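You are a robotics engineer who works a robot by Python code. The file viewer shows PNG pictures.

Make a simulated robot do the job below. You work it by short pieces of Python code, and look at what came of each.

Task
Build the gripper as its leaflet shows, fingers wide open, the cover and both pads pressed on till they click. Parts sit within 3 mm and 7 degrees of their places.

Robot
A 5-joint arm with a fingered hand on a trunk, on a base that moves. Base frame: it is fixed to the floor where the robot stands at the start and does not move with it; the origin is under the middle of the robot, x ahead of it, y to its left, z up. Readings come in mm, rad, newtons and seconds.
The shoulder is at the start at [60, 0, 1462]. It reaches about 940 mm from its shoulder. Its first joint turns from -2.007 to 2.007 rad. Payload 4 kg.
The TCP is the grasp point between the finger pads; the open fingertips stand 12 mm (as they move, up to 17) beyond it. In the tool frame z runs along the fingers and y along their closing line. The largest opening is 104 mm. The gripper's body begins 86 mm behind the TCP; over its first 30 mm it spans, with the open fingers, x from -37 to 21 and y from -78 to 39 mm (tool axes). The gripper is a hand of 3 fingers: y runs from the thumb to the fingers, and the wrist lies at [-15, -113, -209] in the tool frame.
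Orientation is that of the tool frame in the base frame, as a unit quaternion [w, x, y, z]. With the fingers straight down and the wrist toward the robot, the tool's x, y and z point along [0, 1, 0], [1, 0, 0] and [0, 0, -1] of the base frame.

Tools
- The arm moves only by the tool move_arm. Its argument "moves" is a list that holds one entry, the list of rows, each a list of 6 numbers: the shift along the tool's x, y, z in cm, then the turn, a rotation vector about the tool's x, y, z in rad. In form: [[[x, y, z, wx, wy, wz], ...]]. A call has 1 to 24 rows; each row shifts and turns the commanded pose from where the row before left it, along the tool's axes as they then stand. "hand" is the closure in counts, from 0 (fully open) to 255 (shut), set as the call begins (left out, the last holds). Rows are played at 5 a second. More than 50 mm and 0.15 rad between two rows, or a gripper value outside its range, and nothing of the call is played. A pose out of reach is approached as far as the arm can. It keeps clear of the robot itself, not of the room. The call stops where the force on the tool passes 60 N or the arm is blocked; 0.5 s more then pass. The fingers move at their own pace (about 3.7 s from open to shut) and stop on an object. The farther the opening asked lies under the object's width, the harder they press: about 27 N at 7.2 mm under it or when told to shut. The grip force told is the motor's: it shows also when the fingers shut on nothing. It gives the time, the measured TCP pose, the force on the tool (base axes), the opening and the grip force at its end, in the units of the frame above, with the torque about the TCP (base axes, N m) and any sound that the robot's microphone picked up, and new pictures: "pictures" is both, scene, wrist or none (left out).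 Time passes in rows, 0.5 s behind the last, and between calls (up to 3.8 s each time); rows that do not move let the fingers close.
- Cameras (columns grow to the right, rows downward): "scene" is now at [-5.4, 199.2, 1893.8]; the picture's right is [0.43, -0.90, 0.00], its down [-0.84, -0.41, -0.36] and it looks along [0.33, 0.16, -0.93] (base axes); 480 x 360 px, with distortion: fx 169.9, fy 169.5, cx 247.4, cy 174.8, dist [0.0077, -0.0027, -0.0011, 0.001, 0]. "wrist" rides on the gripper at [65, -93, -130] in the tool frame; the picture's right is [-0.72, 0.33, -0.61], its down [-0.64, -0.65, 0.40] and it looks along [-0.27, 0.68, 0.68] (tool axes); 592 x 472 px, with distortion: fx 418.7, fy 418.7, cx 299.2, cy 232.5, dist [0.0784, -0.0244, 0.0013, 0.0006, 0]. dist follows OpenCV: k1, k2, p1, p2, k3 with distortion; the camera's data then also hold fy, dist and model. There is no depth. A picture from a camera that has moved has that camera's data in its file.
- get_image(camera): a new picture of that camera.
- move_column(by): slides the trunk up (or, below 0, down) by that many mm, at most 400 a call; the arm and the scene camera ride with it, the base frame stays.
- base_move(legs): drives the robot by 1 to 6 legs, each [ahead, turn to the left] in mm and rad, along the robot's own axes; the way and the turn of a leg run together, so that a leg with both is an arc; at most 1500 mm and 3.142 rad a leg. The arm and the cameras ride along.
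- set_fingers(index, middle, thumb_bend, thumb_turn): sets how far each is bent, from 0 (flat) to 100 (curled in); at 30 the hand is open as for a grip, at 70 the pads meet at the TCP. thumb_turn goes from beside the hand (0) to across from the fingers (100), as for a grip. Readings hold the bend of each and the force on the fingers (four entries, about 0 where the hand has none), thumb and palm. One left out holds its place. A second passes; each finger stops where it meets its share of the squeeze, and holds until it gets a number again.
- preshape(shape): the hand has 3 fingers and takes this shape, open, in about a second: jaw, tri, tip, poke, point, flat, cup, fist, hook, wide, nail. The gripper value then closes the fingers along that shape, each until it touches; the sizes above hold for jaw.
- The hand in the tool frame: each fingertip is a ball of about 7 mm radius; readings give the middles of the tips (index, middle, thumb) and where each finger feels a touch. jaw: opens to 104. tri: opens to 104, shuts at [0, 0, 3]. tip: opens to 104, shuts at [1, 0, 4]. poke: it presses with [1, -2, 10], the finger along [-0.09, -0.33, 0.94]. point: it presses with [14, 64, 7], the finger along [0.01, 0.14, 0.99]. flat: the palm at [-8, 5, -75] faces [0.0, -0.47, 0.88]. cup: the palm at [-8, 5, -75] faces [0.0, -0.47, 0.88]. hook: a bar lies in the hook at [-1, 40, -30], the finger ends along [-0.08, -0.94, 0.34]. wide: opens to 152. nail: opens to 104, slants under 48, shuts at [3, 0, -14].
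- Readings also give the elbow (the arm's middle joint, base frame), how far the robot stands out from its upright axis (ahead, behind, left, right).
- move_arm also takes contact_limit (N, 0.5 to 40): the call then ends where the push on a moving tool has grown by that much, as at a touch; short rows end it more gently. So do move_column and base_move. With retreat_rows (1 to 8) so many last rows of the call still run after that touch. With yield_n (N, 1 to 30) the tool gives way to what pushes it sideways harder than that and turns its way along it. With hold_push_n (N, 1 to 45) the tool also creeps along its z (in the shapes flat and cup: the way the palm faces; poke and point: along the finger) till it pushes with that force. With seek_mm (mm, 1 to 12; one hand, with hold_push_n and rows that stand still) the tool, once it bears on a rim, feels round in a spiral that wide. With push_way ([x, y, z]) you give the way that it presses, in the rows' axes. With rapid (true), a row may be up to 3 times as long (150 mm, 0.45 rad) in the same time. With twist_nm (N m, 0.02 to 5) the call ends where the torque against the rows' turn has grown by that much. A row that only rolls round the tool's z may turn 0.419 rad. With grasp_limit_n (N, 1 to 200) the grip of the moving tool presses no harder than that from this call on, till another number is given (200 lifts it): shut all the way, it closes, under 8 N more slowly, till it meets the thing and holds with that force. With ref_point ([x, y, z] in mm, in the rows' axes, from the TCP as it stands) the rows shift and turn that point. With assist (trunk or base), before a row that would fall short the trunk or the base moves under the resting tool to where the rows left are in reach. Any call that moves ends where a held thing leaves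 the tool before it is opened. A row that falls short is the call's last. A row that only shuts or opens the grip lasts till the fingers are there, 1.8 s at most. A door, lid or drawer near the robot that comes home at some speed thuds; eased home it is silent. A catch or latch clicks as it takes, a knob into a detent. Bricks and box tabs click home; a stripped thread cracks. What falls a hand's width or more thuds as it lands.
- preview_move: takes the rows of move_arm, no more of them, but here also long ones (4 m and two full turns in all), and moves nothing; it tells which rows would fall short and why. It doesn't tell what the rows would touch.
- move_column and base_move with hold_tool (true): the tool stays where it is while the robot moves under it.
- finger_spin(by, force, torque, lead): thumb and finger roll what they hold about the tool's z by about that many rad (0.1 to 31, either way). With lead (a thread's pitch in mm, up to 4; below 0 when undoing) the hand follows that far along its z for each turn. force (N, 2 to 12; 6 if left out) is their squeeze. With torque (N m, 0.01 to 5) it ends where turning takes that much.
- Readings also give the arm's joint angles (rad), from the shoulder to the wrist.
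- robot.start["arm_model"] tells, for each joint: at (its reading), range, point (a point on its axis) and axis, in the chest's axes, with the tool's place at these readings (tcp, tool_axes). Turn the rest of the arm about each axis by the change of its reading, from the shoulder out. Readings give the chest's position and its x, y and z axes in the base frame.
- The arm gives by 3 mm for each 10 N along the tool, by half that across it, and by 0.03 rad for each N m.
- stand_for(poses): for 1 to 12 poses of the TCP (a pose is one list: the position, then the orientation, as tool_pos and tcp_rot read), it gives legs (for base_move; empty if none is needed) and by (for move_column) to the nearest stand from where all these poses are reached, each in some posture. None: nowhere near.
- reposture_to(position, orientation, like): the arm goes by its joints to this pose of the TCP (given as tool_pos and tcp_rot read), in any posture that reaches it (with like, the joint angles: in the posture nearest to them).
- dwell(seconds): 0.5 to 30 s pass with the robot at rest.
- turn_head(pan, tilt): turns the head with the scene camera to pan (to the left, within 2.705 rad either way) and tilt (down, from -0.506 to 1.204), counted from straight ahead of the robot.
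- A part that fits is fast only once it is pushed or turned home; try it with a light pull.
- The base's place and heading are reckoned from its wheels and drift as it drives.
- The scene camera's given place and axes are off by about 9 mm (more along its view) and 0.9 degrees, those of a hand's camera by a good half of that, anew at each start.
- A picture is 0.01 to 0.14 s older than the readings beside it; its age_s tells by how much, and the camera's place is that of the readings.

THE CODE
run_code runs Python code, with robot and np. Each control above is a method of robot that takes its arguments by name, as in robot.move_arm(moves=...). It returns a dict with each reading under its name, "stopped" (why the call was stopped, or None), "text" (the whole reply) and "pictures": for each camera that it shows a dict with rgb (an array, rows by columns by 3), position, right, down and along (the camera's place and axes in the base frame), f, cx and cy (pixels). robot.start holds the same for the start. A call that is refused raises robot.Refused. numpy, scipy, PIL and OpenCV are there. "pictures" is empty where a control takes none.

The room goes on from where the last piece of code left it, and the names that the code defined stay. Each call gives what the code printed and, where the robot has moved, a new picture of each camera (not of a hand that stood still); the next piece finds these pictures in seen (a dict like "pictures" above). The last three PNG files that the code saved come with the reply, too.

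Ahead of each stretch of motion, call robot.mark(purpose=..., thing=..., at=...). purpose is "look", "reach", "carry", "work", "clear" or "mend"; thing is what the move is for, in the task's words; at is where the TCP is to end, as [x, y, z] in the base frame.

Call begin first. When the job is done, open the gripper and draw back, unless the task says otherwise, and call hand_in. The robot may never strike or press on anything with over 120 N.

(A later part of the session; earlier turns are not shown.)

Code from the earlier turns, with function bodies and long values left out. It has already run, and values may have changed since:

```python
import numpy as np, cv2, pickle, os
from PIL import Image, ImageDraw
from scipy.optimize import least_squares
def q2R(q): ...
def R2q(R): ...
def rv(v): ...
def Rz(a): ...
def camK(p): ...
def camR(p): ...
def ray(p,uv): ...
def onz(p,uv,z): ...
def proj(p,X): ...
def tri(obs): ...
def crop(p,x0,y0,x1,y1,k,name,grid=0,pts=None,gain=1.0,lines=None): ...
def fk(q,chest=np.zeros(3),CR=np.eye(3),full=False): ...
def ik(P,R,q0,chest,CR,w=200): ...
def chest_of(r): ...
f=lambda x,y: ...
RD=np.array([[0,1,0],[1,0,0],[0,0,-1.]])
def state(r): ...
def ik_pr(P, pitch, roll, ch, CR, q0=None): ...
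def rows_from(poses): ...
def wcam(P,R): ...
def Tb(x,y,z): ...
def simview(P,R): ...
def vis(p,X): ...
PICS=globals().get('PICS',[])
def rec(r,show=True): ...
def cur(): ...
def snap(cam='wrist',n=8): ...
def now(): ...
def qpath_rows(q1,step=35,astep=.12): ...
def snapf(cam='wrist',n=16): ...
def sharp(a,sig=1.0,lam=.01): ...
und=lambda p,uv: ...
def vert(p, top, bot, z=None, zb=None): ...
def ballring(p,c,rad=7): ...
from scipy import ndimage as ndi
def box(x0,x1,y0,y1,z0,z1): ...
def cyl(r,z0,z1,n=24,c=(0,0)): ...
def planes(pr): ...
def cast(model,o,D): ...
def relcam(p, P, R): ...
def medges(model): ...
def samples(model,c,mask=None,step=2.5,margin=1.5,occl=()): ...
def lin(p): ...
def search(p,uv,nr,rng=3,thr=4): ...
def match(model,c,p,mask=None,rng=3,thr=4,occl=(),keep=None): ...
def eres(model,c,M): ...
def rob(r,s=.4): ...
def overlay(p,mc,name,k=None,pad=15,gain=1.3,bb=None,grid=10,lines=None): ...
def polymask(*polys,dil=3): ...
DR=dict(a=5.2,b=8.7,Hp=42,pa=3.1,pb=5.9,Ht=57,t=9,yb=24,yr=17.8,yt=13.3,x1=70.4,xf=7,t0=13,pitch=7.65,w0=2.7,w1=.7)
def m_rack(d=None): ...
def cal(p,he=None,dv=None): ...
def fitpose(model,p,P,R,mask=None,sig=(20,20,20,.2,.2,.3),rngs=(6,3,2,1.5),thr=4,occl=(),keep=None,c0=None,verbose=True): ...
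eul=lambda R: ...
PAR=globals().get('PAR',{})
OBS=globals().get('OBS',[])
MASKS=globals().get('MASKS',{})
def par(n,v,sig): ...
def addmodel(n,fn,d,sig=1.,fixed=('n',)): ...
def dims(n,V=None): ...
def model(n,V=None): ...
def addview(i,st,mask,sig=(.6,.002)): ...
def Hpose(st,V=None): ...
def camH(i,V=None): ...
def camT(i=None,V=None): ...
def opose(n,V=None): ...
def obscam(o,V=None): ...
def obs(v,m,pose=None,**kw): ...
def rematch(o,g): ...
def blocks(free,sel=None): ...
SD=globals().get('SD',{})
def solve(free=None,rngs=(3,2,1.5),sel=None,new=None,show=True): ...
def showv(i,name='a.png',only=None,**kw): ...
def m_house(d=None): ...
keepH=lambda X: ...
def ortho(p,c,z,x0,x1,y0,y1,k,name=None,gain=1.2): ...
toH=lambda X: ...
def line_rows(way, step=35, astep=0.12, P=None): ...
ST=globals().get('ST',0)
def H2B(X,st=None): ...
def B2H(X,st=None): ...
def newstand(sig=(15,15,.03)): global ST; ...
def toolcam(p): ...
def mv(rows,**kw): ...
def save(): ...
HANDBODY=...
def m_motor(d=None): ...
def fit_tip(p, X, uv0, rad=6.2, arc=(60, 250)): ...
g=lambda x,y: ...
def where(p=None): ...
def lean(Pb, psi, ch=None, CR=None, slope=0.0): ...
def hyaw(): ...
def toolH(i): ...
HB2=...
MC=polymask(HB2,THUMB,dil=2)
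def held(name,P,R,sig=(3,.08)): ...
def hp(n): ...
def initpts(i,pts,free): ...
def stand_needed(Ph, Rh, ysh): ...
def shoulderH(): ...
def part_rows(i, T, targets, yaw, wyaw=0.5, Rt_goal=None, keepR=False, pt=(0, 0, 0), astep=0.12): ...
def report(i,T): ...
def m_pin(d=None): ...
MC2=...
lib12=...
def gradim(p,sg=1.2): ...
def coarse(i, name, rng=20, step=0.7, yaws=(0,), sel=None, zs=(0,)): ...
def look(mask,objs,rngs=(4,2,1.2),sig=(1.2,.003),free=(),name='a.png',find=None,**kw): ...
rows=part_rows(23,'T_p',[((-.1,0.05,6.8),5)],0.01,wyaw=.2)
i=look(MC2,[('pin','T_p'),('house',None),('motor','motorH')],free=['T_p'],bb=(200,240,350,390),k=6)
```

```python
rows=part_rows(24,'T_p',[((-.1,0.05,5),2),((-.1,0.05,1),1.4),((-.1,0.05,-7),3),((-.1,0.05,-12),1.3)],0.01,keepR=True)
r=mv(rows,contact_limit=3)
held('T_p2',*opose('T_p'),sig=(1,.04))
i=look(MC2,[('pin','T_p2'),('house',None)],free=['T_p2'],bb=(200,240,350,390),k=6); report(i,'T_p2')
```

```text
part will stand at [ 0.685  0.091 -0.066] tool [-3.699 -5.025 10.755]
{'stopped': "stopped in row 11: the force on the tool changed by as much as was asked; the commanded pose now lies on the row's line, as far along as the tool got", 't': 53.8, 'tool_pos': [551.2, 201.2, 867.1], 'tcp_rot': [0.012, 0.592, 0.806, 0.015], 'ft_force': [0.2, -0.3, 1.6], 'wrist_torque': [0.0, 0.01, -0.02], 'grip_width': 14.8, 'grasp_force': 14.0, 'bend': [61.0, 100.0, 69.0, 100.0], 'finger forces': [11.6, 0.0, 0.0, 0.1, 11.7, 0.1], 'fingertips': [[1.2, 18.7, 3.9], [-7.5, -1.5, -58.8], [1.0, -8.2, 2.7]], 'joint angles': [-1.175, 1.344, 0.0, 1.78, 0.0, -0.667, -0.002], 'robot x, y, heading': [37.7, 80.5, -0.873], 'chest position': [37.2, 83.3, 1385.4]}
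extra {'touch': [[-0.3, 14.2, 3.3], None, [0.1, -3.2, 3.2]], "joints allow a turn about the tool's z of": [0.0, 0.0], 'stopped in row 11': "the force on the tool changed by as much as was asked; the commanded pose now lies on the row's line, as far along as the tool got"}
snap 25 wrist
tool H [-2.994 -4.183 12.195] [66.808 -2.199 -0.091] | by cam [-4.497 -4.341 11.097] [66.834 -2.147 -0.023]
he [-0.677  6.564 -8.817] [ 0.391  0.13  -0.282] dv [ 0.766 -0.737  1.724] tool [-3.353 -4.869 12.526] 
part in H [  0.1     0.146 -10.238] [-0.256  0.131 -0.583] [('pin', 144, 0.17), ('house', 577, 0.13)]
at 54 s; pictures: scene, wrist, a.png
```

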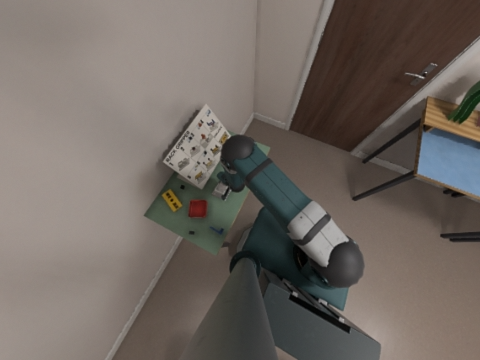

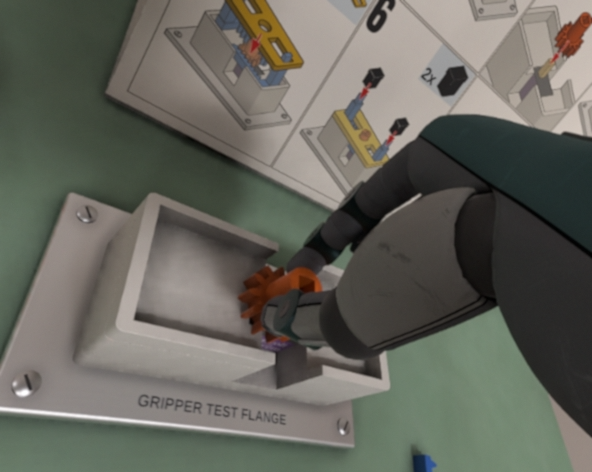

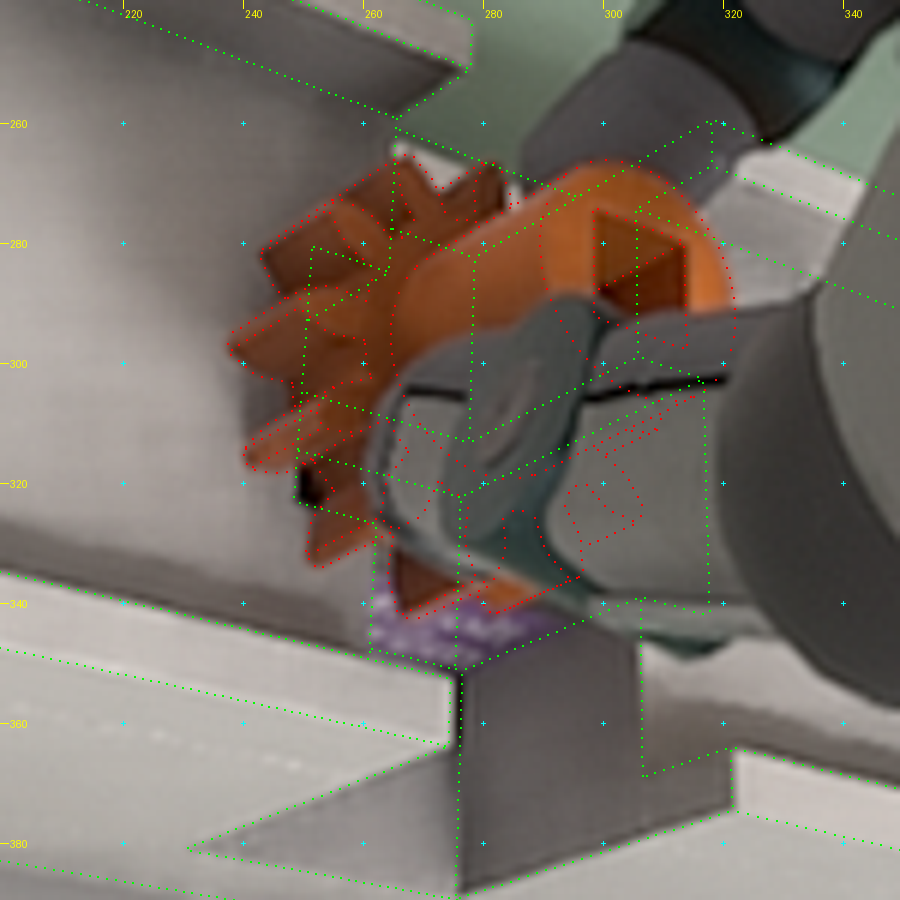

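```python
Pc=toolH(25)[0]
robot.mark(purpose='clear',thing='pinion',at=H2B([5,-15,60]).round().tolist())
rows=[[0]*6]*3+line_rows([(H2B(Pc+[0,0,22]),None,None,11),(H2B([5,-15,60]),None,None,15)],P=H2B(Pc))
r=mv(rows,hand=160)
par('pinH',[0,0.1,-10.2,0],np.array([.7,.7,.7,.06]))
M36=polymask(HANDBODY,HB2,[(365,165),(310,215),(290,255),(303,280),(345,258),(400,200)],[(320,315),(275,320),(245,335),(238,368),(300,400),(335,388)])
i=look(M36,[('pin','pinH'),('house',None)],free=['pinH'],bb=(170,270,300,400),k=7); print(PAR['pinH'],SD['pinH'],np.degrees(PAR['pinH'][3]))
ps=snapf('scene',n=24); cs=relcam(ps,*Hpose(ST)); ortho(ps,cs,-50,-420,400,-190,360,2,None); 
def ortho2(p,c,z,x0,x1,y0,y1,k,name,g=50,gain=1.3):
    xs=np.arange(x0,x1,1/k);ys=np.arange(y1,y0,-1/k);gx,gy=np.meshgrid(xs,ys)
    uv=proj(c,np.c_[gx.ravel(),gy.ravel(),np.full(gx.size,z)]).reshape(*gx.shape,2).astype(np.float32)
    im=cv2.remap(p['rgb'],uv[...,0],uv[...,1],cv2.INTER_CUBIC); I=Image.fromarray(((im/255.)**(1/gain)*255).astype(np.uint8));d=ImageDraw.Draw(I)
    for x in range(int(np.ceil(x0/g))*g,int(x1),g):
        d.text(((x-x0)*k,2),str(x),fill='yellow')
        for y in range(int(np.ceil(y0/g))*g,int(y1),g):
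            X,Y=(x-x0)*k,(y1-y)*k; d.line([X-2,Y,X+2,Y],fill='cyan');d.line([X,Y-2,X,Y+2],fill='cyan'); d.text((2,Y),str(y),fill='yellow')
    if name: I.save(name)
    return np.array(I)
ortho2(ps,cs,-50,-420,400,-190,360,2,'b.png'); save()
```

```text
{'stopped': None, 't': 56.4, 'tool_pos': [547.7, 188.7, 914.4], 'tcp_rot': [0.012, 0.602, 0.798, 0.016], 'ft_force': [0.3, 0.5, 0.6], 'wrist_torque': [0.05, -0.02, 0.0], 'grip_width': 40.4, 'grasp_force': 0.1, 'bend': [55.0, 93.0, 54.0, 100.0], 'finger forces': [0.0, 0.0, 0.0, 0.1, 0.0, 0.0], 'fingertips': [[1.1, 27.0, 4.1], [-8.3, -3.0, -47.5], [0.0, -26.9, 3.3]], 'joint angles': [-1.15, 1.203, 0.0, 1.918, 0.0, -0.661, 0.002], 'robot x, y, heading': [37.7, 80.5, -0.873], 'chest position': [37.1, 83.2, 1385.4]}
extra {"joints allow a turn about the tool's z of": [0.0, 0.0]}
snap 26 wrist
tool H [  4.22  -14.975  59.495] [65.34  -2.292  0.006] | by cam [  3.856 -15.257  60.221] [65.36  -2.121  0.005]
[ 0.243  0.217 -9.901 -0.013] [0.253 0.231 0.479 0.006] -0.7383804128936607
snap 27 scene
at 56 s; pictures: scene, wrist, a.png, b.png
```

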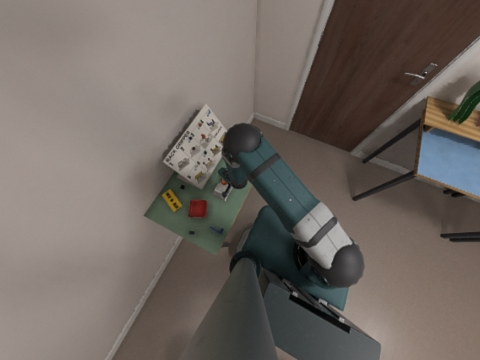

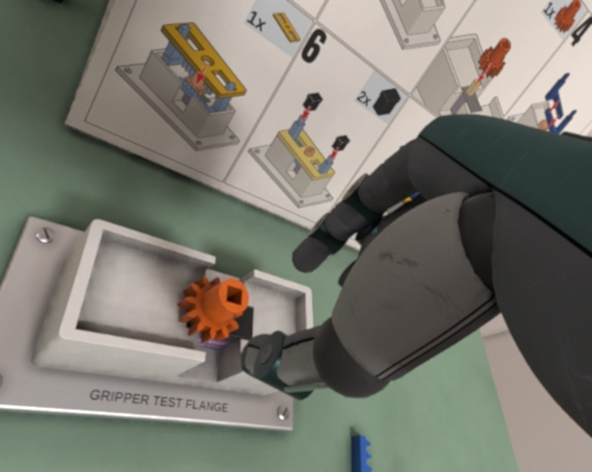

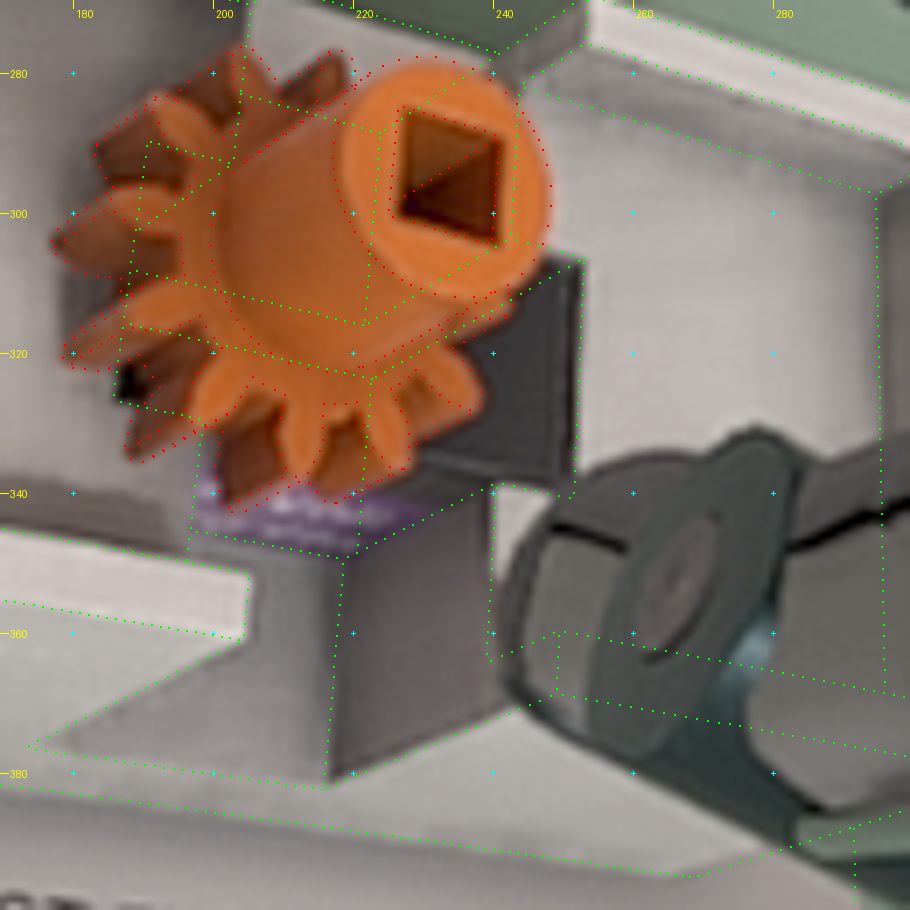

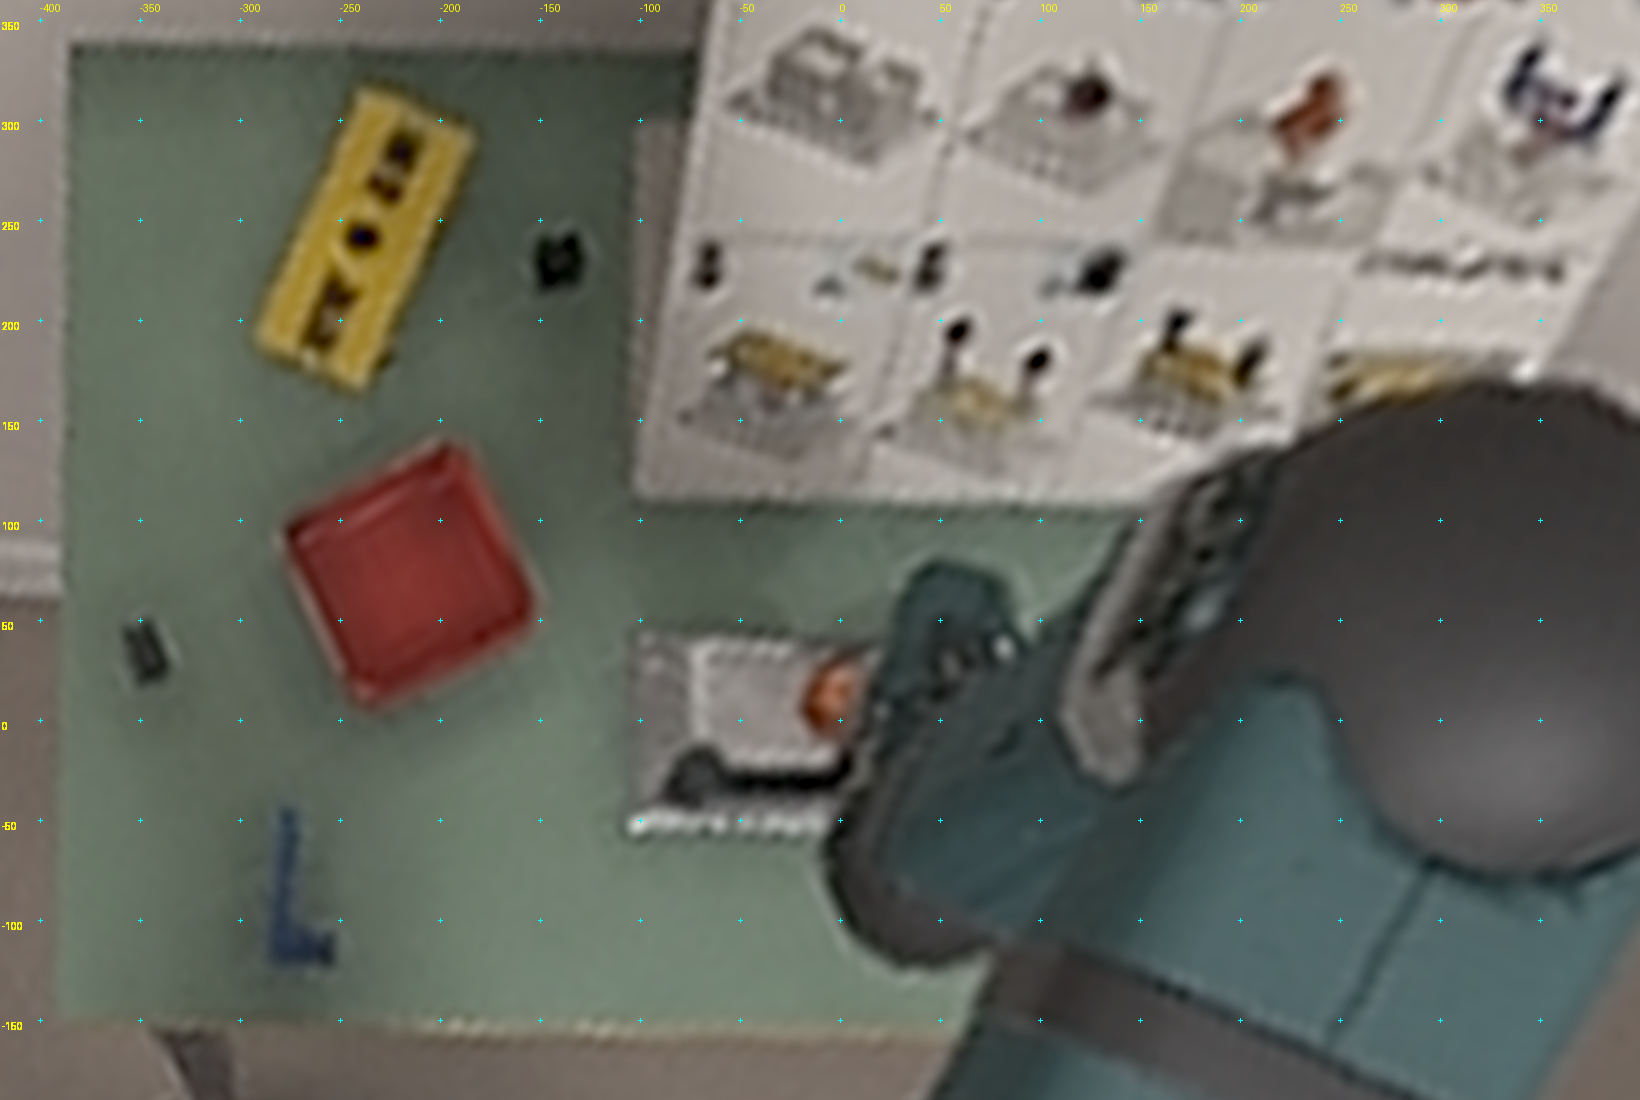

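```python
def Rtool(psi,beta): return Rz(psi)@rv([beta,0,0])@RD     # closing line at heading psi, wrist leaning right by beta
zt=PAR['zt'][0]; m=PAR['rackR0']; print(m,dims('rack'),dims('house'))
for b in (30,33,36,40):
    b=np.radians(b); R1=Rtool(m[2]-np.pi/2,b); R2=Rtool(np.pi/2,b)
    print(np.degrees(b),'R pick',stand_needed(np.array([m[0],m[1],zt+36]),R1,-470),'place',stand_needed(np.array([55,0,26.]),R2,-450))
for b in (36,40,44):
    b=np.radians(b); print(np.degrees(b),'L pick',stand_needed(np.array([-252,-111,zt+36]),Rtool(np.radians(84),b),-540),'place',stand_needed(np.array([-55,0,26.]),Rtool(0,b),-480))
for b in (-22,-26,-30):
    b=np.radians(b); print(np.degrees(b),'C pick',stand_needed(np.array([-225,240,zt+25]),Rtool(np.radians(158),b),-400),'place',stand_needed(np.array([0,0,6.]),Rtool(np.pi/2,b),-480))
def simv(Ph,Rh,objs,bg=25):
    c=cal(wcam(Ph,Rh),PAR['he']); im=np.full((472,592,3),200,np.uint8); im[MC2>0]=PICS[bg]['rgb'][MC2>0]
    for (mm,P_,R_),col in zip(objs,[(0,0,0),(0,0,255),(255,0,0),(0,128,0),(255,0,255),(128,64,0),(0,128,128)]):
        for u,v in samples(mm,relcam(c,P_,R_),step=1,margin=0)[2]: im[int(v),int(u)]=col
    return im
hs=(model('house'),np.zeros(3),np.eye(3)); pn=(model('pin'),*opose('pinH')); rr=(model('rack'),np.array([55,0,-10.2]),Rz(np.pi)); rl=(model('rack'),np.array([-55,0,-10.2]),np.eye(3))
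Image.fromarray(np.hstack([simv(np.array([56.5,0,26]),Rtool(np.pi/2,.6),[hs,rr,pn]),simv(np.array([-55,-2,26]),Rtool(0,.73),[hs,rl,pn,rr]),simv(np.array([0,0,60]),Rtool(np.pi/2,-.47),[hs,rl,pn,rr,([box(-66,66,-28,28,0,7)],np.array([0,0,54]),np.eye(3))])])).save('a.png')
```

```text
[ 163.517 -120.798    1.46 ] {'a': 5.8852369434190575, 'b': 8.782290001036506, 'Hp': 42.25744075194923, 'pa': 3.0389647012941907, 'pb': 6.033387098431344, 'Ht': 57.77368717725752, 't': 8.908621840350424, 'yb': 23.905885776486883, 'yr': 17.805065782574957, 'yt': 13.088186681747276, 'x1': 70.51127574968865, 'xf': 8.086842654036063, 't0': 13.130351289781702, 'pitch': 7.810233392442815, 'w0': 2.428998453887178, 'w1': 0.6938670821276292} {'Li': 62.44167178102194, 'Wi': 24.50974194098702, 'Lo': 67.92605860382746, 'Wo': 29.107258246173473, 'fl': 10.251821443729586, 'p0': -10.338061937255635, 'p1': 30.253710569333084, 'pw': 10.415670098600142, 'n0': -2.995961501123826, 'n1': 22.87833781683817, 'nd': 34.37796448401771, 'H': 45.678946138762036, 'FL': 86.84025649258358, 'FW': 47.34225752756414, 'FT': 4.876249075035782}
29.999999999999996 R pick (array([-438.404, -470.   ]), np.float64(27.217512810066378), np.float64(535.2915495169299), np.float64(155.35590643395426)) place (array([ 395.884, -450.   ]), np.float64(123.56613598969616), np.float64(403.7380908681309), np.float64(199.60991094370206))
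33.0 R pick (array([-380.246, -470.   ]), np.float64(29.510254625869063), np.float64(479.0215340258182), np.float64(148.9602738854859)) place (array([ 424.737, -450.   ]), np.float64(125.85887780549885), np.float64(415.0890589043068), np.float64(193.2142783952337))
36.0 R pick (array([-333.897, -470.   ]), np.float64(31.607181096985155), np.float64(433.95163899443656), np.float64(142.1063186228581)) place (array([ 452.578, -450.   ]), np.float64(127.95580427661496), np.float64(426.658526313198), np.float64(186.3603231326059))
40.0 R pick (array([-285.293, -470.   ]), np.float64(34.11675575200776), np.float64(386.25032261393494), np.float64(132.28740972017255)) place (array([ 487.99, -450.  ]), np.float64(130.46537893163753), np.float64(442.18558958982743), np.float64(176.54141422992035))
36.0 L pick (array([  58.876, -540.   ]), np.float64(121.95580427661494), np.float64(355.8322277786945), np.float64(142.1063186228581)) place (array([-610.664, -480.   ]), np.float64(37.95580427661495), np.float64(560.6668525028482), np.float64(186.3603231326059))
40.0 L pick (array([  87.792, -540.   ]), np.float64(124.46537893163756), np.float64(364.8088699065351), np.float64(132.28740972017255)) place (array([-560.109, -480.   ]), np.float64(40.46537893163755), np.float64(514.6211049308672), np.float64(176.54141422992035))
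44.0 L pick (array([ 114.606, -540.   ]), np.float64(126.67210197309473), np.float64(373.67578811848716), np.float64(121.73507817972882)) place (array([-519.868, -480.   ]), np.float64(42.67210197309471), np.float64(477.776291035212), np.float64(165.98908268947662))
-22.0 C pick (array([ 333.1, -400. ]), np.float64(131.56693593661447), np.float64(718.76669141867), np.float64(170.3461303925253)) place (array([-246.523, -480.   ]), np.float64(63.566935936614485), np.float64(409.1931102567338), np.float64(205.60013490227317))
-26.0 C pick (array([ 258.448, -400.   ]), np.float64(127.81152741547008), np.float64(664.5347212725798), np.float64(165.3697305403405)) place (array([-291.295, -480.   ]), np.float64(59.811527415470074), np.float64(423.9058360546623), np.float64(200.62373505008836))
-29.999999999999996 C pick (array([ 197.463, -400.   ]), np.float64(124.43448583204946), np.float64(621.494739425469), np.float64(159.4451434145011)) place (array([-334.649, -480.   ]), np.float64(56.43448583204947), np.float64(439.7386035684757), np.float64(194.69914792424896))
at 56 s; pictures: a.png
```

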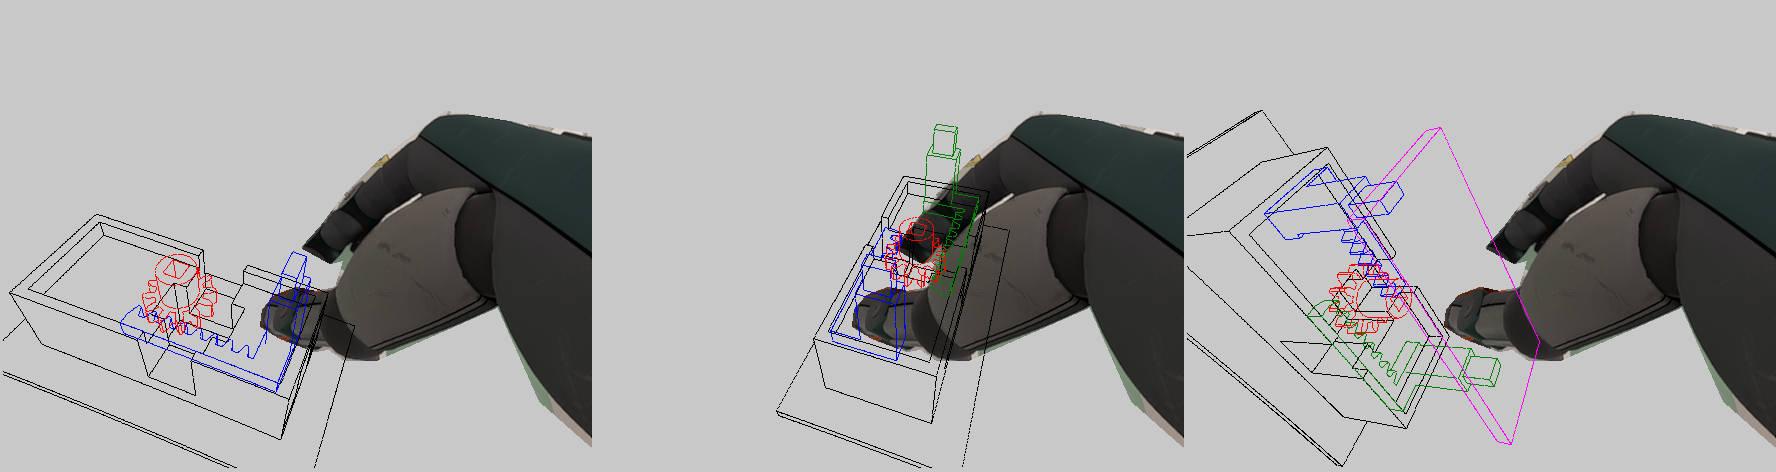

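```python
BETA=np.radians(33); m=PAR['rackR0']; Rg=Rtool(m[2]-np.pi/2,BETA); G_=np.array([m[0],m[1],zt+33])-3*Rg[:,2]
sh,hd=shoulderH(); need=stand_needed(G_,Rg,sh[1]+2)[0]; dx=need[0]-sh[0]; print(dx,hd)
shift=np.array([dx*np.cos(np.radians(hd)),dx*np.sin(np.radians(hd)),-270]); T_=G_+[0,0,60]-shift
pit,ro,q,ok=lean(H2B(T_),hyaw()+m[2]-np.pi/2); print(q,ok)
robot.mark(purpose='reach',thing='right finger (rack)',at=H2B(G_).round().tolist())
rows=line_rows([(H2B(T_),pit,ro,40)],P=H2B(toolH(26)[0])); r=mv(rows)
assert not r['stopped']
r=rec(robot.base_move(legs=[[round(dx),0]])); assert not r['stopped']; newstand((8,8,.012))
r=rec(robot.move_column(by=-270))
p=snapf(); i=len(PICS)-1; where(p); addview(i,ST,M36,sig=(1.2,.003)); obs(i,'rack','rackR0'); coarse(i,'st%d'%ST,rng=14); showv(i,'a.png',k=5,grid=20)
```

```text
-189.53681568036913 -0.6185547840583628
[-0.526  0.731  1.847 -0.273  0.823] True
{'stopped': None, 't': 59.5, 'tool_pos': [696.0, -147.2, 1166.0], 'tcp_rot': [-0.083, 0.916, 0.284, 0.272], 'ft_force': [-0.3, 0.2, -0.1], 'wrist_torque': [-0.03, 0.02, -0.01], 'grip_width': 40.4, 'grasp_force': 0.0, 'bend': [55.0, 93.0, 54.0, 100.0], 'finger forces': [0.1, 0.0, 0.0, 0.0, 0.0, 0.0], 'fingertips': [[1.1, 27.0, 4.1], [-8.3, -3.0, -47.5], [0.0, -26.9, 3.3]], 'joint angles': [-0.529, 0.744, 0.0, 1.827, 0.0, -0.269, 0.824], 'robot x, y, heading': [37.7, 80.5, -0.873], 'chest position': [37.4, 83.5, 1385.4]}
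extra {"joints allow a turn about the tool's z of": [0.0, 0.0]}
pic 28 scene
{'stopped': None, 't': 61.6, 'tool_pos': [577.5, -10.0, 1163.8], 'tcp_rot': [-0.083, 0.916, 0.283, 0.272], 'ft_force': [0.2, -0.5, 0.3], 'wrist_torque': [0.02, 0.0, 0.01], 'grip_width': 40.4, 'grasp_force': 0.1, 'bend': [55.0, 93.0, 54.0, 100.0], 'finger forces': [0.0, 0.0, 0.1, 0.1, 0.0, 0.0], 'fingertips': [[1.1, 27.0, 4.1], [-8.3, -3.0, -47.5], [0.0, -26.9, 3.3]], 'joint angles': [-0.529, 0.744, 0.0, 1.827, 0.0, -0.271, 0.822], 'robot x, y, heading': [-79.4, 222.6, -0.88], 'chest position': [-79.3, 222.7, 1386.0]}
{'stopped': None, 't': 65.3, 'tool_pos': [578.9, -9.3, 897.4], 'tcp_rot': [-0.082, 0.916, 0.283, 0.272], 'ft_force': [-0.1, 0.2, -0.8], 'wrist_torque': [0.04, -0.02, 0.0], 'grip_width': 40.4, 'grasp_force': 0.1, 'bend': [55.0, 93.0, 54.0, 100.0], 'finger forces': [0.1, 0.1, 0.0, 0.1, 0.0, 0.0], 'fingertips': [[1.1, 27.0, 4.1], [-8.3, -3.0, -47.5], [0.0, -26.9, 3.3]], 'joint angles': [-0.529, 0.742, 0.0, 1.827, 0.0, -0.267, 0.824], 'robot x, y, heading': [-79.4, 222.6, -0.88], 'chest position': [-80.4, 223.4, 1115.8]}
snap 29 wrist
tool H [ 174.861 -120.137   42.495] [-6.325 -0.214 33.011] | by cam [ 175.165 -119.866   41.464] [-6.266 -0.16  33.131]
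coarse st4 [2564.24    3.5    -2.8     0.      0.  ]
at 65 s; pictures: scene, wrist, a.png
```

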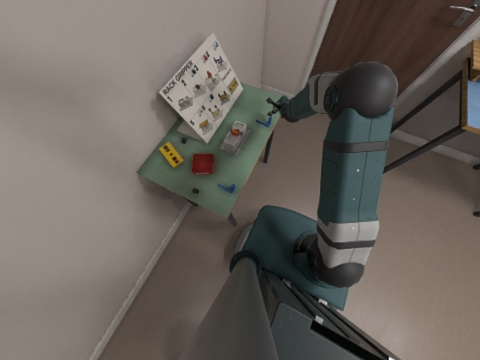

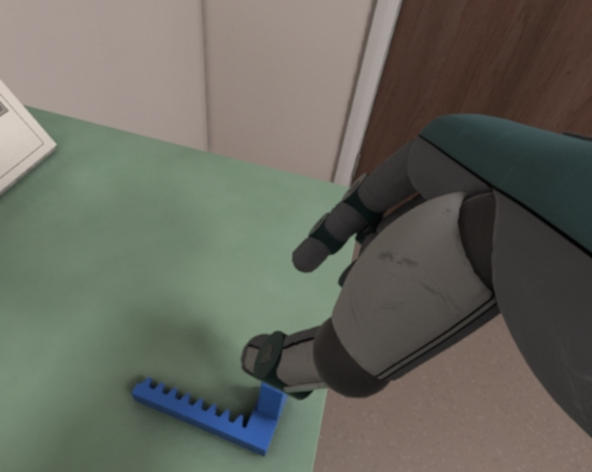

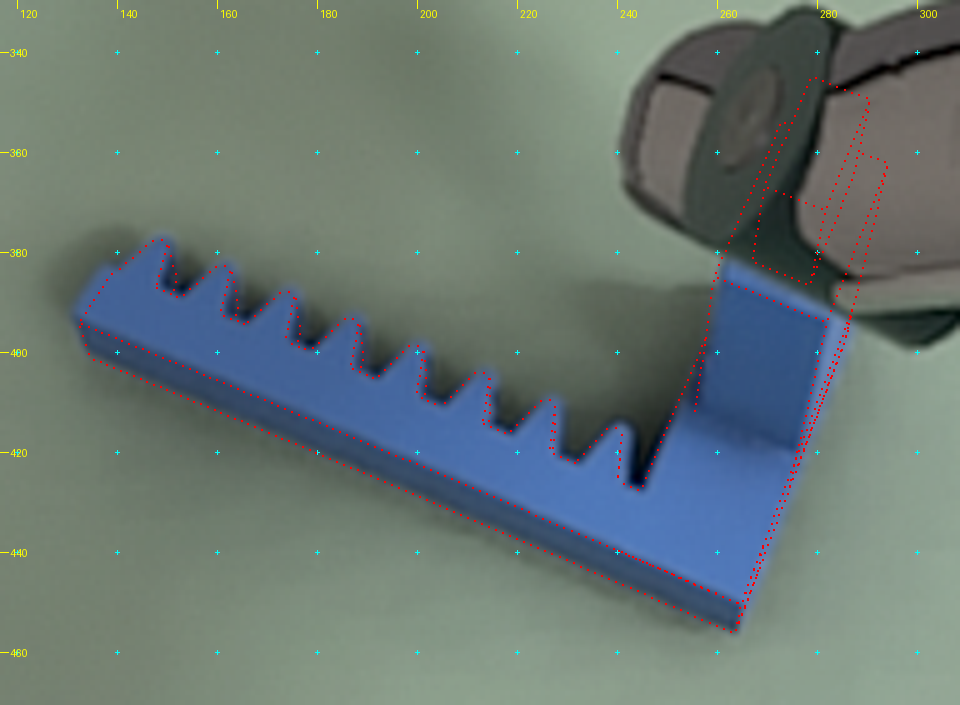

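```python
def m_rack(d=None):
    d=d or DR;M=[box(-d['a'],d['a'],-d['b'],d['b'],d['t'],d['Hp']),box(-d['pa'],d['pa'],-d['pb'],d['pb'],d['Hp'],d['Ht']),box(-d['a'],d['xf'],-d['b'],d['yr'],0,d['t']),box(-d['a'],d['x1'],d['yr'],d['yb'],0,d['t'])]
    for i in range(8):
        x=d['t0']+i*d['pitch'];M.append((np.array([(x-d['w1'],d['yt']),(x+d['w1'],d['yt']),(x+d['w0'],d['yr']+.01),(x-d['w0'],d['yr']+.01)]),0,d['t']))
    return M
addmodel('rack',m_rack,dims('rack'),.7)
for o in OBS:
    if o['m']=='rack': o.pop('M',None)
solve(['st4','dv29','d_rack'],rngs=(2,1.5),show=False); solve(rngs=(1.2,),new=[o for o in OBS if o['m']=='rack'],show=False)
print({k:round(v,2) for k,v in dims('rack').items()},PAR['he'],PAR['zh'],PAR['zt'],PAR['rackR0'],PAR['dv29'],toolH(29)[0])
zt=PAR['zt'][0]; m=PAR['rackR0']; Pt,Rt=toolH(29); G_=np.array([m[0],m[1],zt+33])-3*Rt[:,2]
pit,ro,q,ok=lean(H2B(G_),hyaw()+m[2]-np.pi/2); print(q,ok)
rows=line_rows([(H2B(G_+[0,0,34]),pit,ro,14),(H2B(G_),pit,ro,9)],P=H2B(Pt))
r=mv(rows)
i=look(M36,[('rack','rackR0')],rngs=(3,2,1.2),find=4,k=5); Pt,Rt=toolH(i); Po,Ro=opose('rackR0'); print('tips in rack',(Pt+np.array(cur()['fingertips'])@Rt.T-Po)@Ro,len(OBS[-1]['M']['I']))
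```

```text
{'a': 5.96, 'b': 8.64, 'Hp': 42.23, 'pa': 3.19, 'pb': 5.97, 'Ht': 58.21, 't': 9.17, 'yb': 23.89, 'yr': 17.9, 'yt': 12.98, 'x1': 70.72, 'xf': 8.28, 't0': 12.92, 'pitch': 7.84, 'w0': 2.56, 'w1': 0.7} [-0.583  6.497 -8.79   0.007  0.002 -0.006] [854.83] [-54.237] [ 163.533 -120.771    1.461] [-0.077  0.065 -0.742  0.     0.     0.   ] [ 170.997 -120.055   40.753]
[-0.536  0.874  1.815 -0.389  0.831] True
{'stopped': None, 't': 67.0, 'tool_pos': [572.7, -4.6, 836.1], 'tcp_rot': [-0.084, 0.916, 0.284, 0.273], 'ft_force': [0.1, -0.6, -0.5], 'wrist_torque': [-0.02, 0.01, -0.02], 'grip_width': 40.4, 'grasp_force': 0.1, 'bend': [55.0, 93.0, 54.0, 100.0], 'finger forces': [0.0, 0.1, 0.0, 0.1, 0.0, 0.0], 'fingertips': [[1.1, 27.0, 4.1], [-8.3, -3.0, -47.5], [0.0, -26.9, 3.3]], 'joint angles': [-0.531, 0.873, 0.0, 1.817, 0.0, -0.387, 0.824], 'robot x, y, heading': [-79.4, 222.6, -0.88], 'chest position': [-80.5, 223.5, 1116.1]}
extra {"joints allow a turn about the tool's z of": [0.0, 0.0]}
snap 30 wrist
tool H [ 163.259 -122.018  -18.73 ] [-5.977 -0.067 33.171] | by cam [ 162.862 -121.787  -18.759] [-6.007 -0.158 33.149]
coarse dv30 [1948.84   -0.     -0.8     0.      0.  ]
tips in rack [[  1.466 -26.739  32.833]
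 [-34.716   3.228  70.829]
 [ -0.148  27.154  32.706]] 272
at 67 s; pictures: scene, wrist, a.png
```

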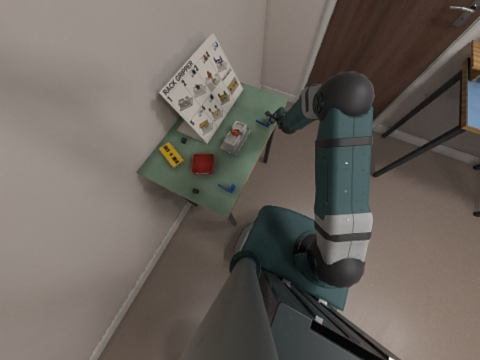

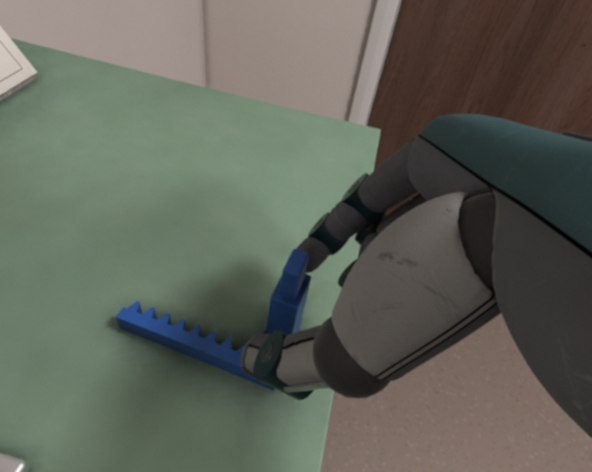

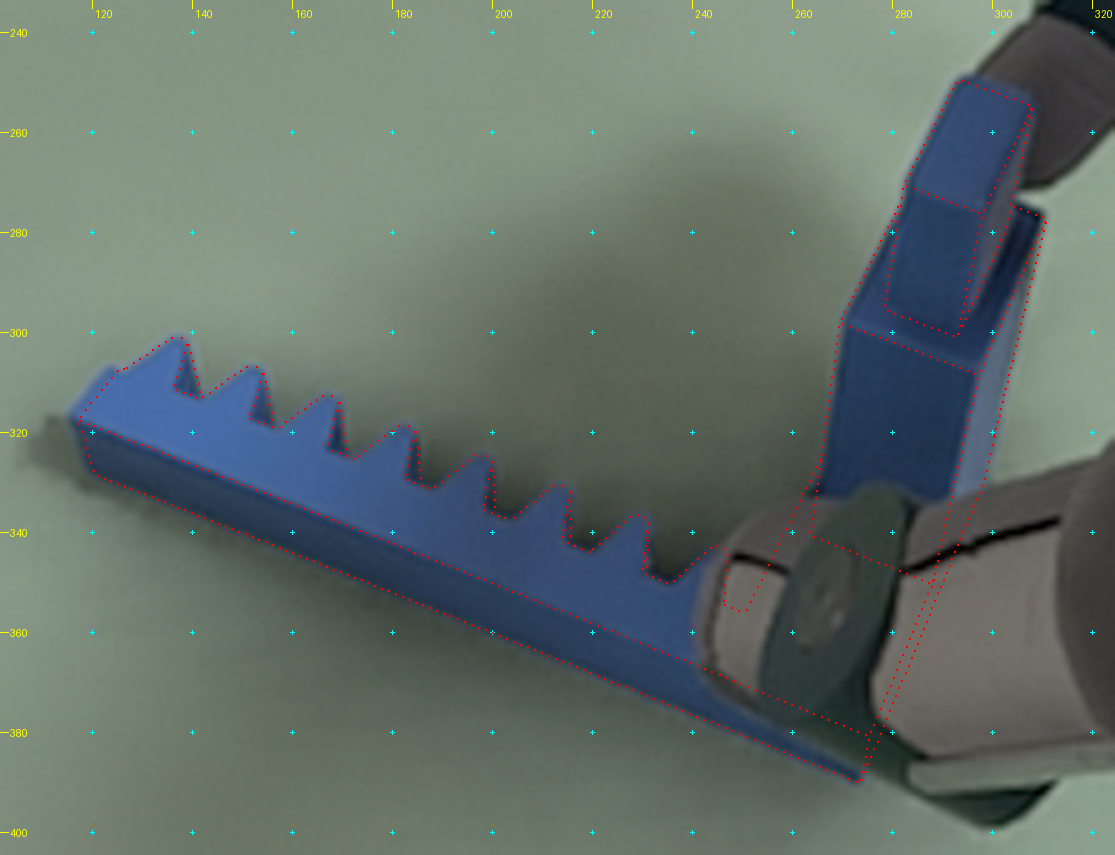

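```python
r=mv([[0]*6]*3,hand=255,grasp_limit_n=14)
def touchmid(r):
    t=r.get('touch'); return (np.array(t[0])+np.array(t[2]))/2
Pt,Rt=toolH(30); Po,Ro=opose('rackR0'); held('T_r',Rt.T@(Po-Pt)+[0,touchmid(r)[1],0],Rt.T@Ro,sig=(3,.1))
MCU=np.maximum(MC,MC2)
p=snapf(); i=len(PICS)-1; addview(i,ST,MCU); obs(i,'rack','T_r'); solve(['T_r'],rngs=(5,3,2,1.2)); showv(i,'a.png',k=5,grid=20); report(i,'T_r')
```

```text
{'stopped': None, 't': 69.2, 'tool_pos': [572.5, -4.4, 835.6], 'tcp_rot': [-0.084, 0.916, 0.284, 0.273], 'ft_force': [-0.5, -0.4, 0.7], 'wrist_torque': [0.01, -0.02, 0.0], 'grip_width': 15.5, 'grasp_force': 14.0, 'bend': [67.0, 98.0, 63.0, 100.0], 'finger forces': [12.0, 0.0, 0.0, 0.0, 12.0, 0.0], 'fingertips': [[1.2, 11.3, 2.9], [-8.3, -3.4, -53.8], [-0.2, -16.3, 2.3]], 'joint angles': [-0.531, 0.873, 0.0, 1.817, 0.0, -0.389, 0.826], 'robot x, y, heading': [-79.4, 222.6, -0.88], 'chest position': [-80.4, 223.5, 1116.0]}
extra {'mean force': [0.07, -0.02, 0.3], 'touch': [[0.5, 7.1, 4.4], None, [0.3, -10.9, 2.1]], "joints allow a turn about the tool's z of": [0.0, 0.0]}
snap 31 wrist
T_r [-17.172  -2.129  29.634] [ 0.45 -0.3  -0.49] +- [0.17 0.2  0.49] [0.34 0.15 0.23]
[(31, 'rack', 315, 0.1)]
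he [-0.583  6.497 -8.79 ] [ 0.376  0.116 -0.343] dv [0. 0. 0.] tool [ 162.617 -121.704  -19.175] 
part in H [ 160.778 -119.672  -53.382] [84.39   0.228  0.165] [('rack', 315, 0.1)]
at 69 s; pictures: scene, wrist, a.png
```

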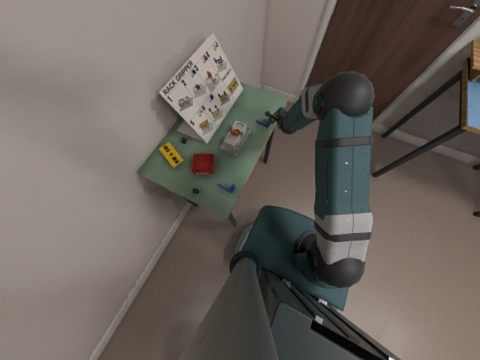

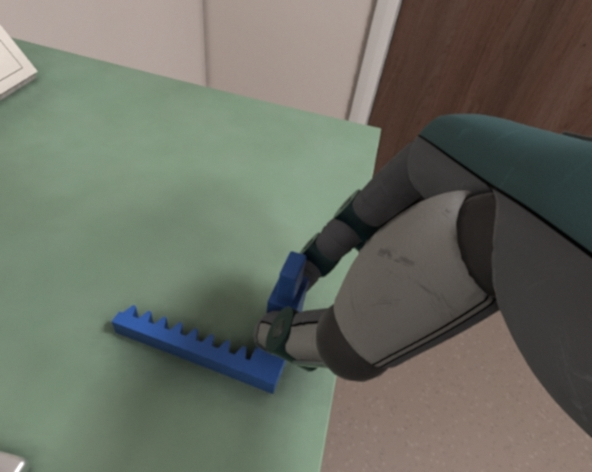

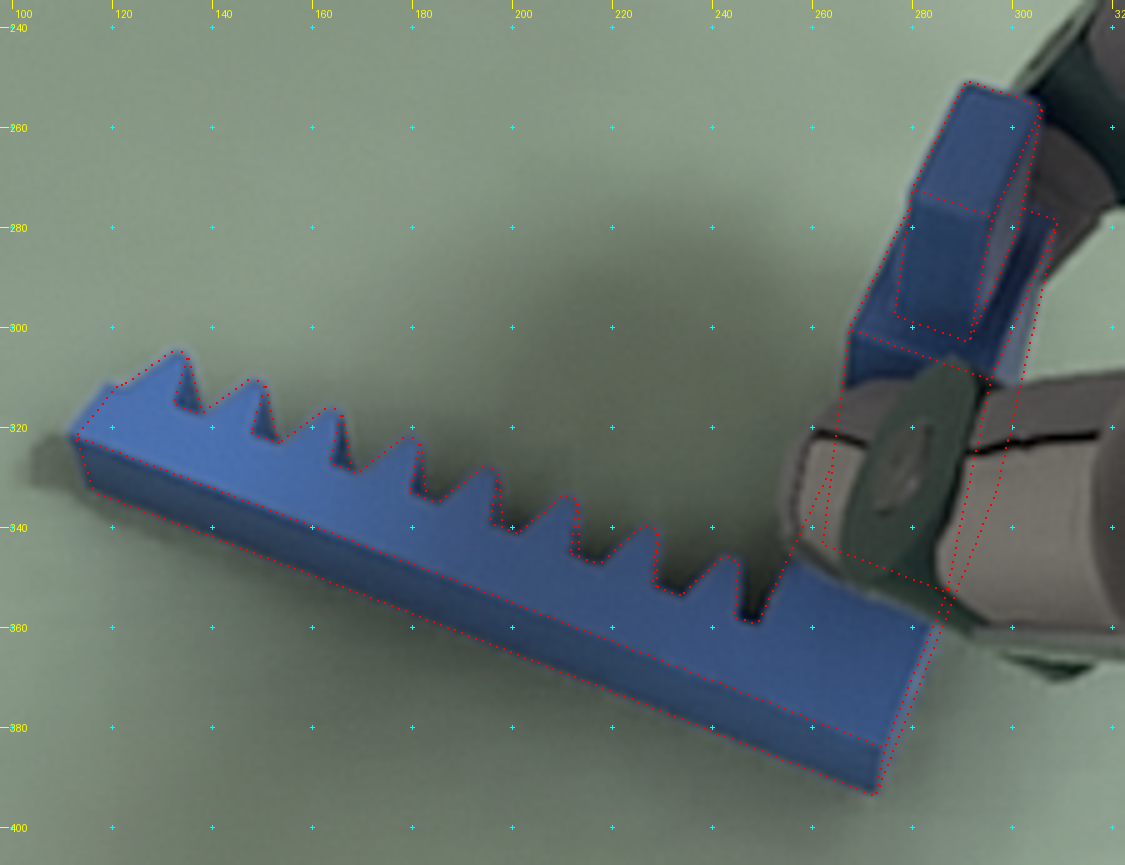

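```python
lib13=r'''
def drive(x,legs,n=1):
    x=np.array(x,float); out=[x.copy()]
    for L,a in legs:
        for k in range(n):
            l,b=L/n,a/n; c=l*np.sinc(b/2/np.pi); x=x+[c*np.cos(x[2]+b/2),c*np.sin(x[2]+b/2),b]; out.append(x.copy())
    return np.array(out)
def baseH():
    sh,hd=shoulderH(); h=np.radians(hd); return np.array([sh[0]-60*np.cos(h),sh[1]-60*np.sin(h),h])
def biarc(sh,h,L2):
    x0=baseH(); g=np.array([sh[0]-60*np.cos(h),sh[1]-60*np.sin(h)]); mk=lambda v:[[v[0],v[1]],[L2,h-x0[2]-v[1]]]
    s=least_squares(lambda v:drive(x0,mk(v))[-1,:2]-g,[np.sign(L2)*np.linalg.norm(g-x0[:2])-L2,0]); legs=[[round(float(a),1),round(float(b),4)] for a,b in mk(s.x)]
    print('legs',legs,'miss',s.fun); return legs
def q_at(Ph,Rh,sh,h,zsh=None):
    # joints that give the tool pose (housing frame) from a stand with this shoulder and heading
    z=shoulderH()[0][2] if zsh is None else zsh; CR=Rz(h); ch=np.array([sh[0],sh[1],z])-CR@[60,0,0]; d=CR.T@(Ph-ch)
    q,ep,er=ik(Ph,Rh,[-np.arctan2(d[1],d[0]-60),.9,1.7,-.3,0],ch,CR); print('q',q,'err',ep.round(1),er.round(3)); return q
def sweep(legs,q,n=4):
    z=shoulderH()[0][2]
    for x in drive(baseH(),legs,n): print('base',x[:2].round(),np.degrees(x[2]).round(),'tcp',fk(q,np.array([x[0],x[1],z]),Rz(x[2]))[0].round())
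def lift_swing(dz,q1,step=45,astep=.14,lstep=12,blend=.35):
    P,R,q,ch,CR=now(); Pf,Rf=fk(q,ch,CR); poses=[(Pf,Rf)]; n=int(np.ceil(dz/lstep))
    for k in range(1,n+1): qq,_=ik_pr(Pf+[0,0,dz*k/n],q[1:4].sum(),q[4],ch,CR); poses.append(fk(qq,ch,CR))
    if n==0: qq=q
    z0=poses[-1][0][2]; z1=fk(q1,ch,CR)[0][2]
    for m in range(1,60):
        ps=[]
        for t in np.linspace(0,1,m+1)[1:]:
            qi=qq+(q1-qq)*t; p,_=fk(qi,ch,CR); u=min(1,t/blend) if z1>z0 else t; p[2]=z0+(z1-z0)*(1-(1-u)**2 if z1>z0 else u*u); ps.append(fk(ik_pr(p,qi[1:4].sum(),qi[4],ch,CR)[0],ch,CR))
        a=np.array(rows_from(poses[-1:]+ps))
        if np.linalg.norm(a[:,:3],axis=1).max()*10<=step and np.linalg.norm(a[:,3:],axis=1).max()<=astep: break
    poses+=ps; print(len(poses)-1,'rows',[B2H(p).round().tolist() for p,_ in poses[::3]]); return rows_from(poses)
def mvs(rows,**kw):
    n=int(np.ceil(len(rows)/24)); k=int(np.ceil(len(rows)/n))
    for j in range(n):
        r=mv(rows[j*k:(j+1)*k],**kw)
        if r['stopped']: break
    return r
'''
open('lib13.py','w').write(lib13); exec(lib13)
Po,Ro=opose('T_r'); Rg=Rz(np.pi)@Ro.T; Pg=np.array([56,0,32])-Rg@Po
need=stand_needed(Pg,Rg,-455); print(need); h=np.radians(20)
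q1=q_at(Pg,Rg,need[0],h); legs=biarc(need[0],h,200); sweep(legs,q1)
rows=lift_swing(20,q1,step=49)
```

```text
(array([ 429.32, -455.  ]), np.float64(125.58622649665497), np.float64(420.0314539895884), np.float64(231.95719985697514))
q [-1.843  0.578  2.062 -0.344  0.826] err [ 0.  0. -0.] [-0.  0.  0.]
legs [[610.9, -0.0701], [200.0, 0.4336]] miss [-0. -0.]
base [-434. -471.] -1.0 tcp [-558.   87.   66.]
base [-281. -475.] -2.0 tcp [-396.   85.   66.]
base [-129. -481.] -3.0 tcp [-233.   81.   66.]
base [  24. -490.] -4.0 tcp [-71.  74.  66.]
base [ 176. -502.] -5.0 tcp [91. 64. 66.]
base [ 226. -503.] 1.0 tcp [80. 50. 66.]
base [ 276. -499.] 8.0 tcp [71. 35. 66.]
base [ 325. -490.] 14.0 tcp [64. 19. 66.]
base [ 373. -476.] 20.0 tcp [58.  2. 66.]
21 rows [[164.0, -125.0, -19.0], [137.0, -90.0, 19.0], [43.0, 2.0, 56.0], [-68.0, 71.0, 66.0], [-189.0, 114.0, 66.0], [-315.0, 132.0, 66.0], [-440.0, 122.0, 66.0], [-558.0, 87.0, 66.0]]
at 69 s; pictures: none, as the robot has not moved
```

```python
Pg=np.array([56,0,45])-Rg@Po; q1=q_at(Pg,Rg,need[0],h)
rows=lift_swing(40,q1,step=49,lstep=14,blend=.25)
robot.mark(purpose='carry',thing='right finger (rack)',at=H2B(Pg-[0,0,55]).round().tolist())
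r=mvs(rows); assert not r['stopped'] and r['grasp_force']>8
p=snapf(); i=len(PICS)-1; addview(i,ST,MCU); held('T_r2',*opose('T_r'),sig=(2,.1)); obs(i,'rack','T_r2'); solve(['T_r2'],rngs=(5,3,2,1.2)); report(i,'T_r2'); crop(p,0,0,592,472,2,'a.png',grid=40,gain=1.3)
ps=snapf('scene',n=24); ortho2(ps,relcam(ps,*Hpose(ST)),-50,-420,100,-190,360,2,'b.png');
```

```text
q [-1.843  0.546  2.065 -0.314  0.826] err [ 0.  0. -0.] [-0.  0.  0.]
23 rows [[164.0, -125.0, -19.0], [164.0, -125.0, 21.0], [81.0, -31.0, 70.0], [-19.0, 43.0, 79.0], [-130.0, 96.0, 79.0], [-248.0, 125.0, 79.0], [-367.0, 130.0, 79.0], [-484.0, 112.0, 79.0]]
PREVIEW would fall short: row 23 (row 23: the arm would meet the robot's body; short by 24.0 mm and 0.035 rad; the last pose is in reach with the trunk moved by 100.0 mm; with assist the robot looks for a place from which the rows are in reach)
fingertips at the last pose, as now bent (base frame): [[273.0, 688.0, 933.0], [272.0, 647.0, 975.0], [248.0, 678.0, 933.0]]
Traceback (most recent call last):
  File "code53", line 5, in <module>
    r=mvs(rows); assert not r['stopped'] and r['grasp_force']>8
RuntimeError: not in reach
at 69 s; pictures: scene, wrist
```

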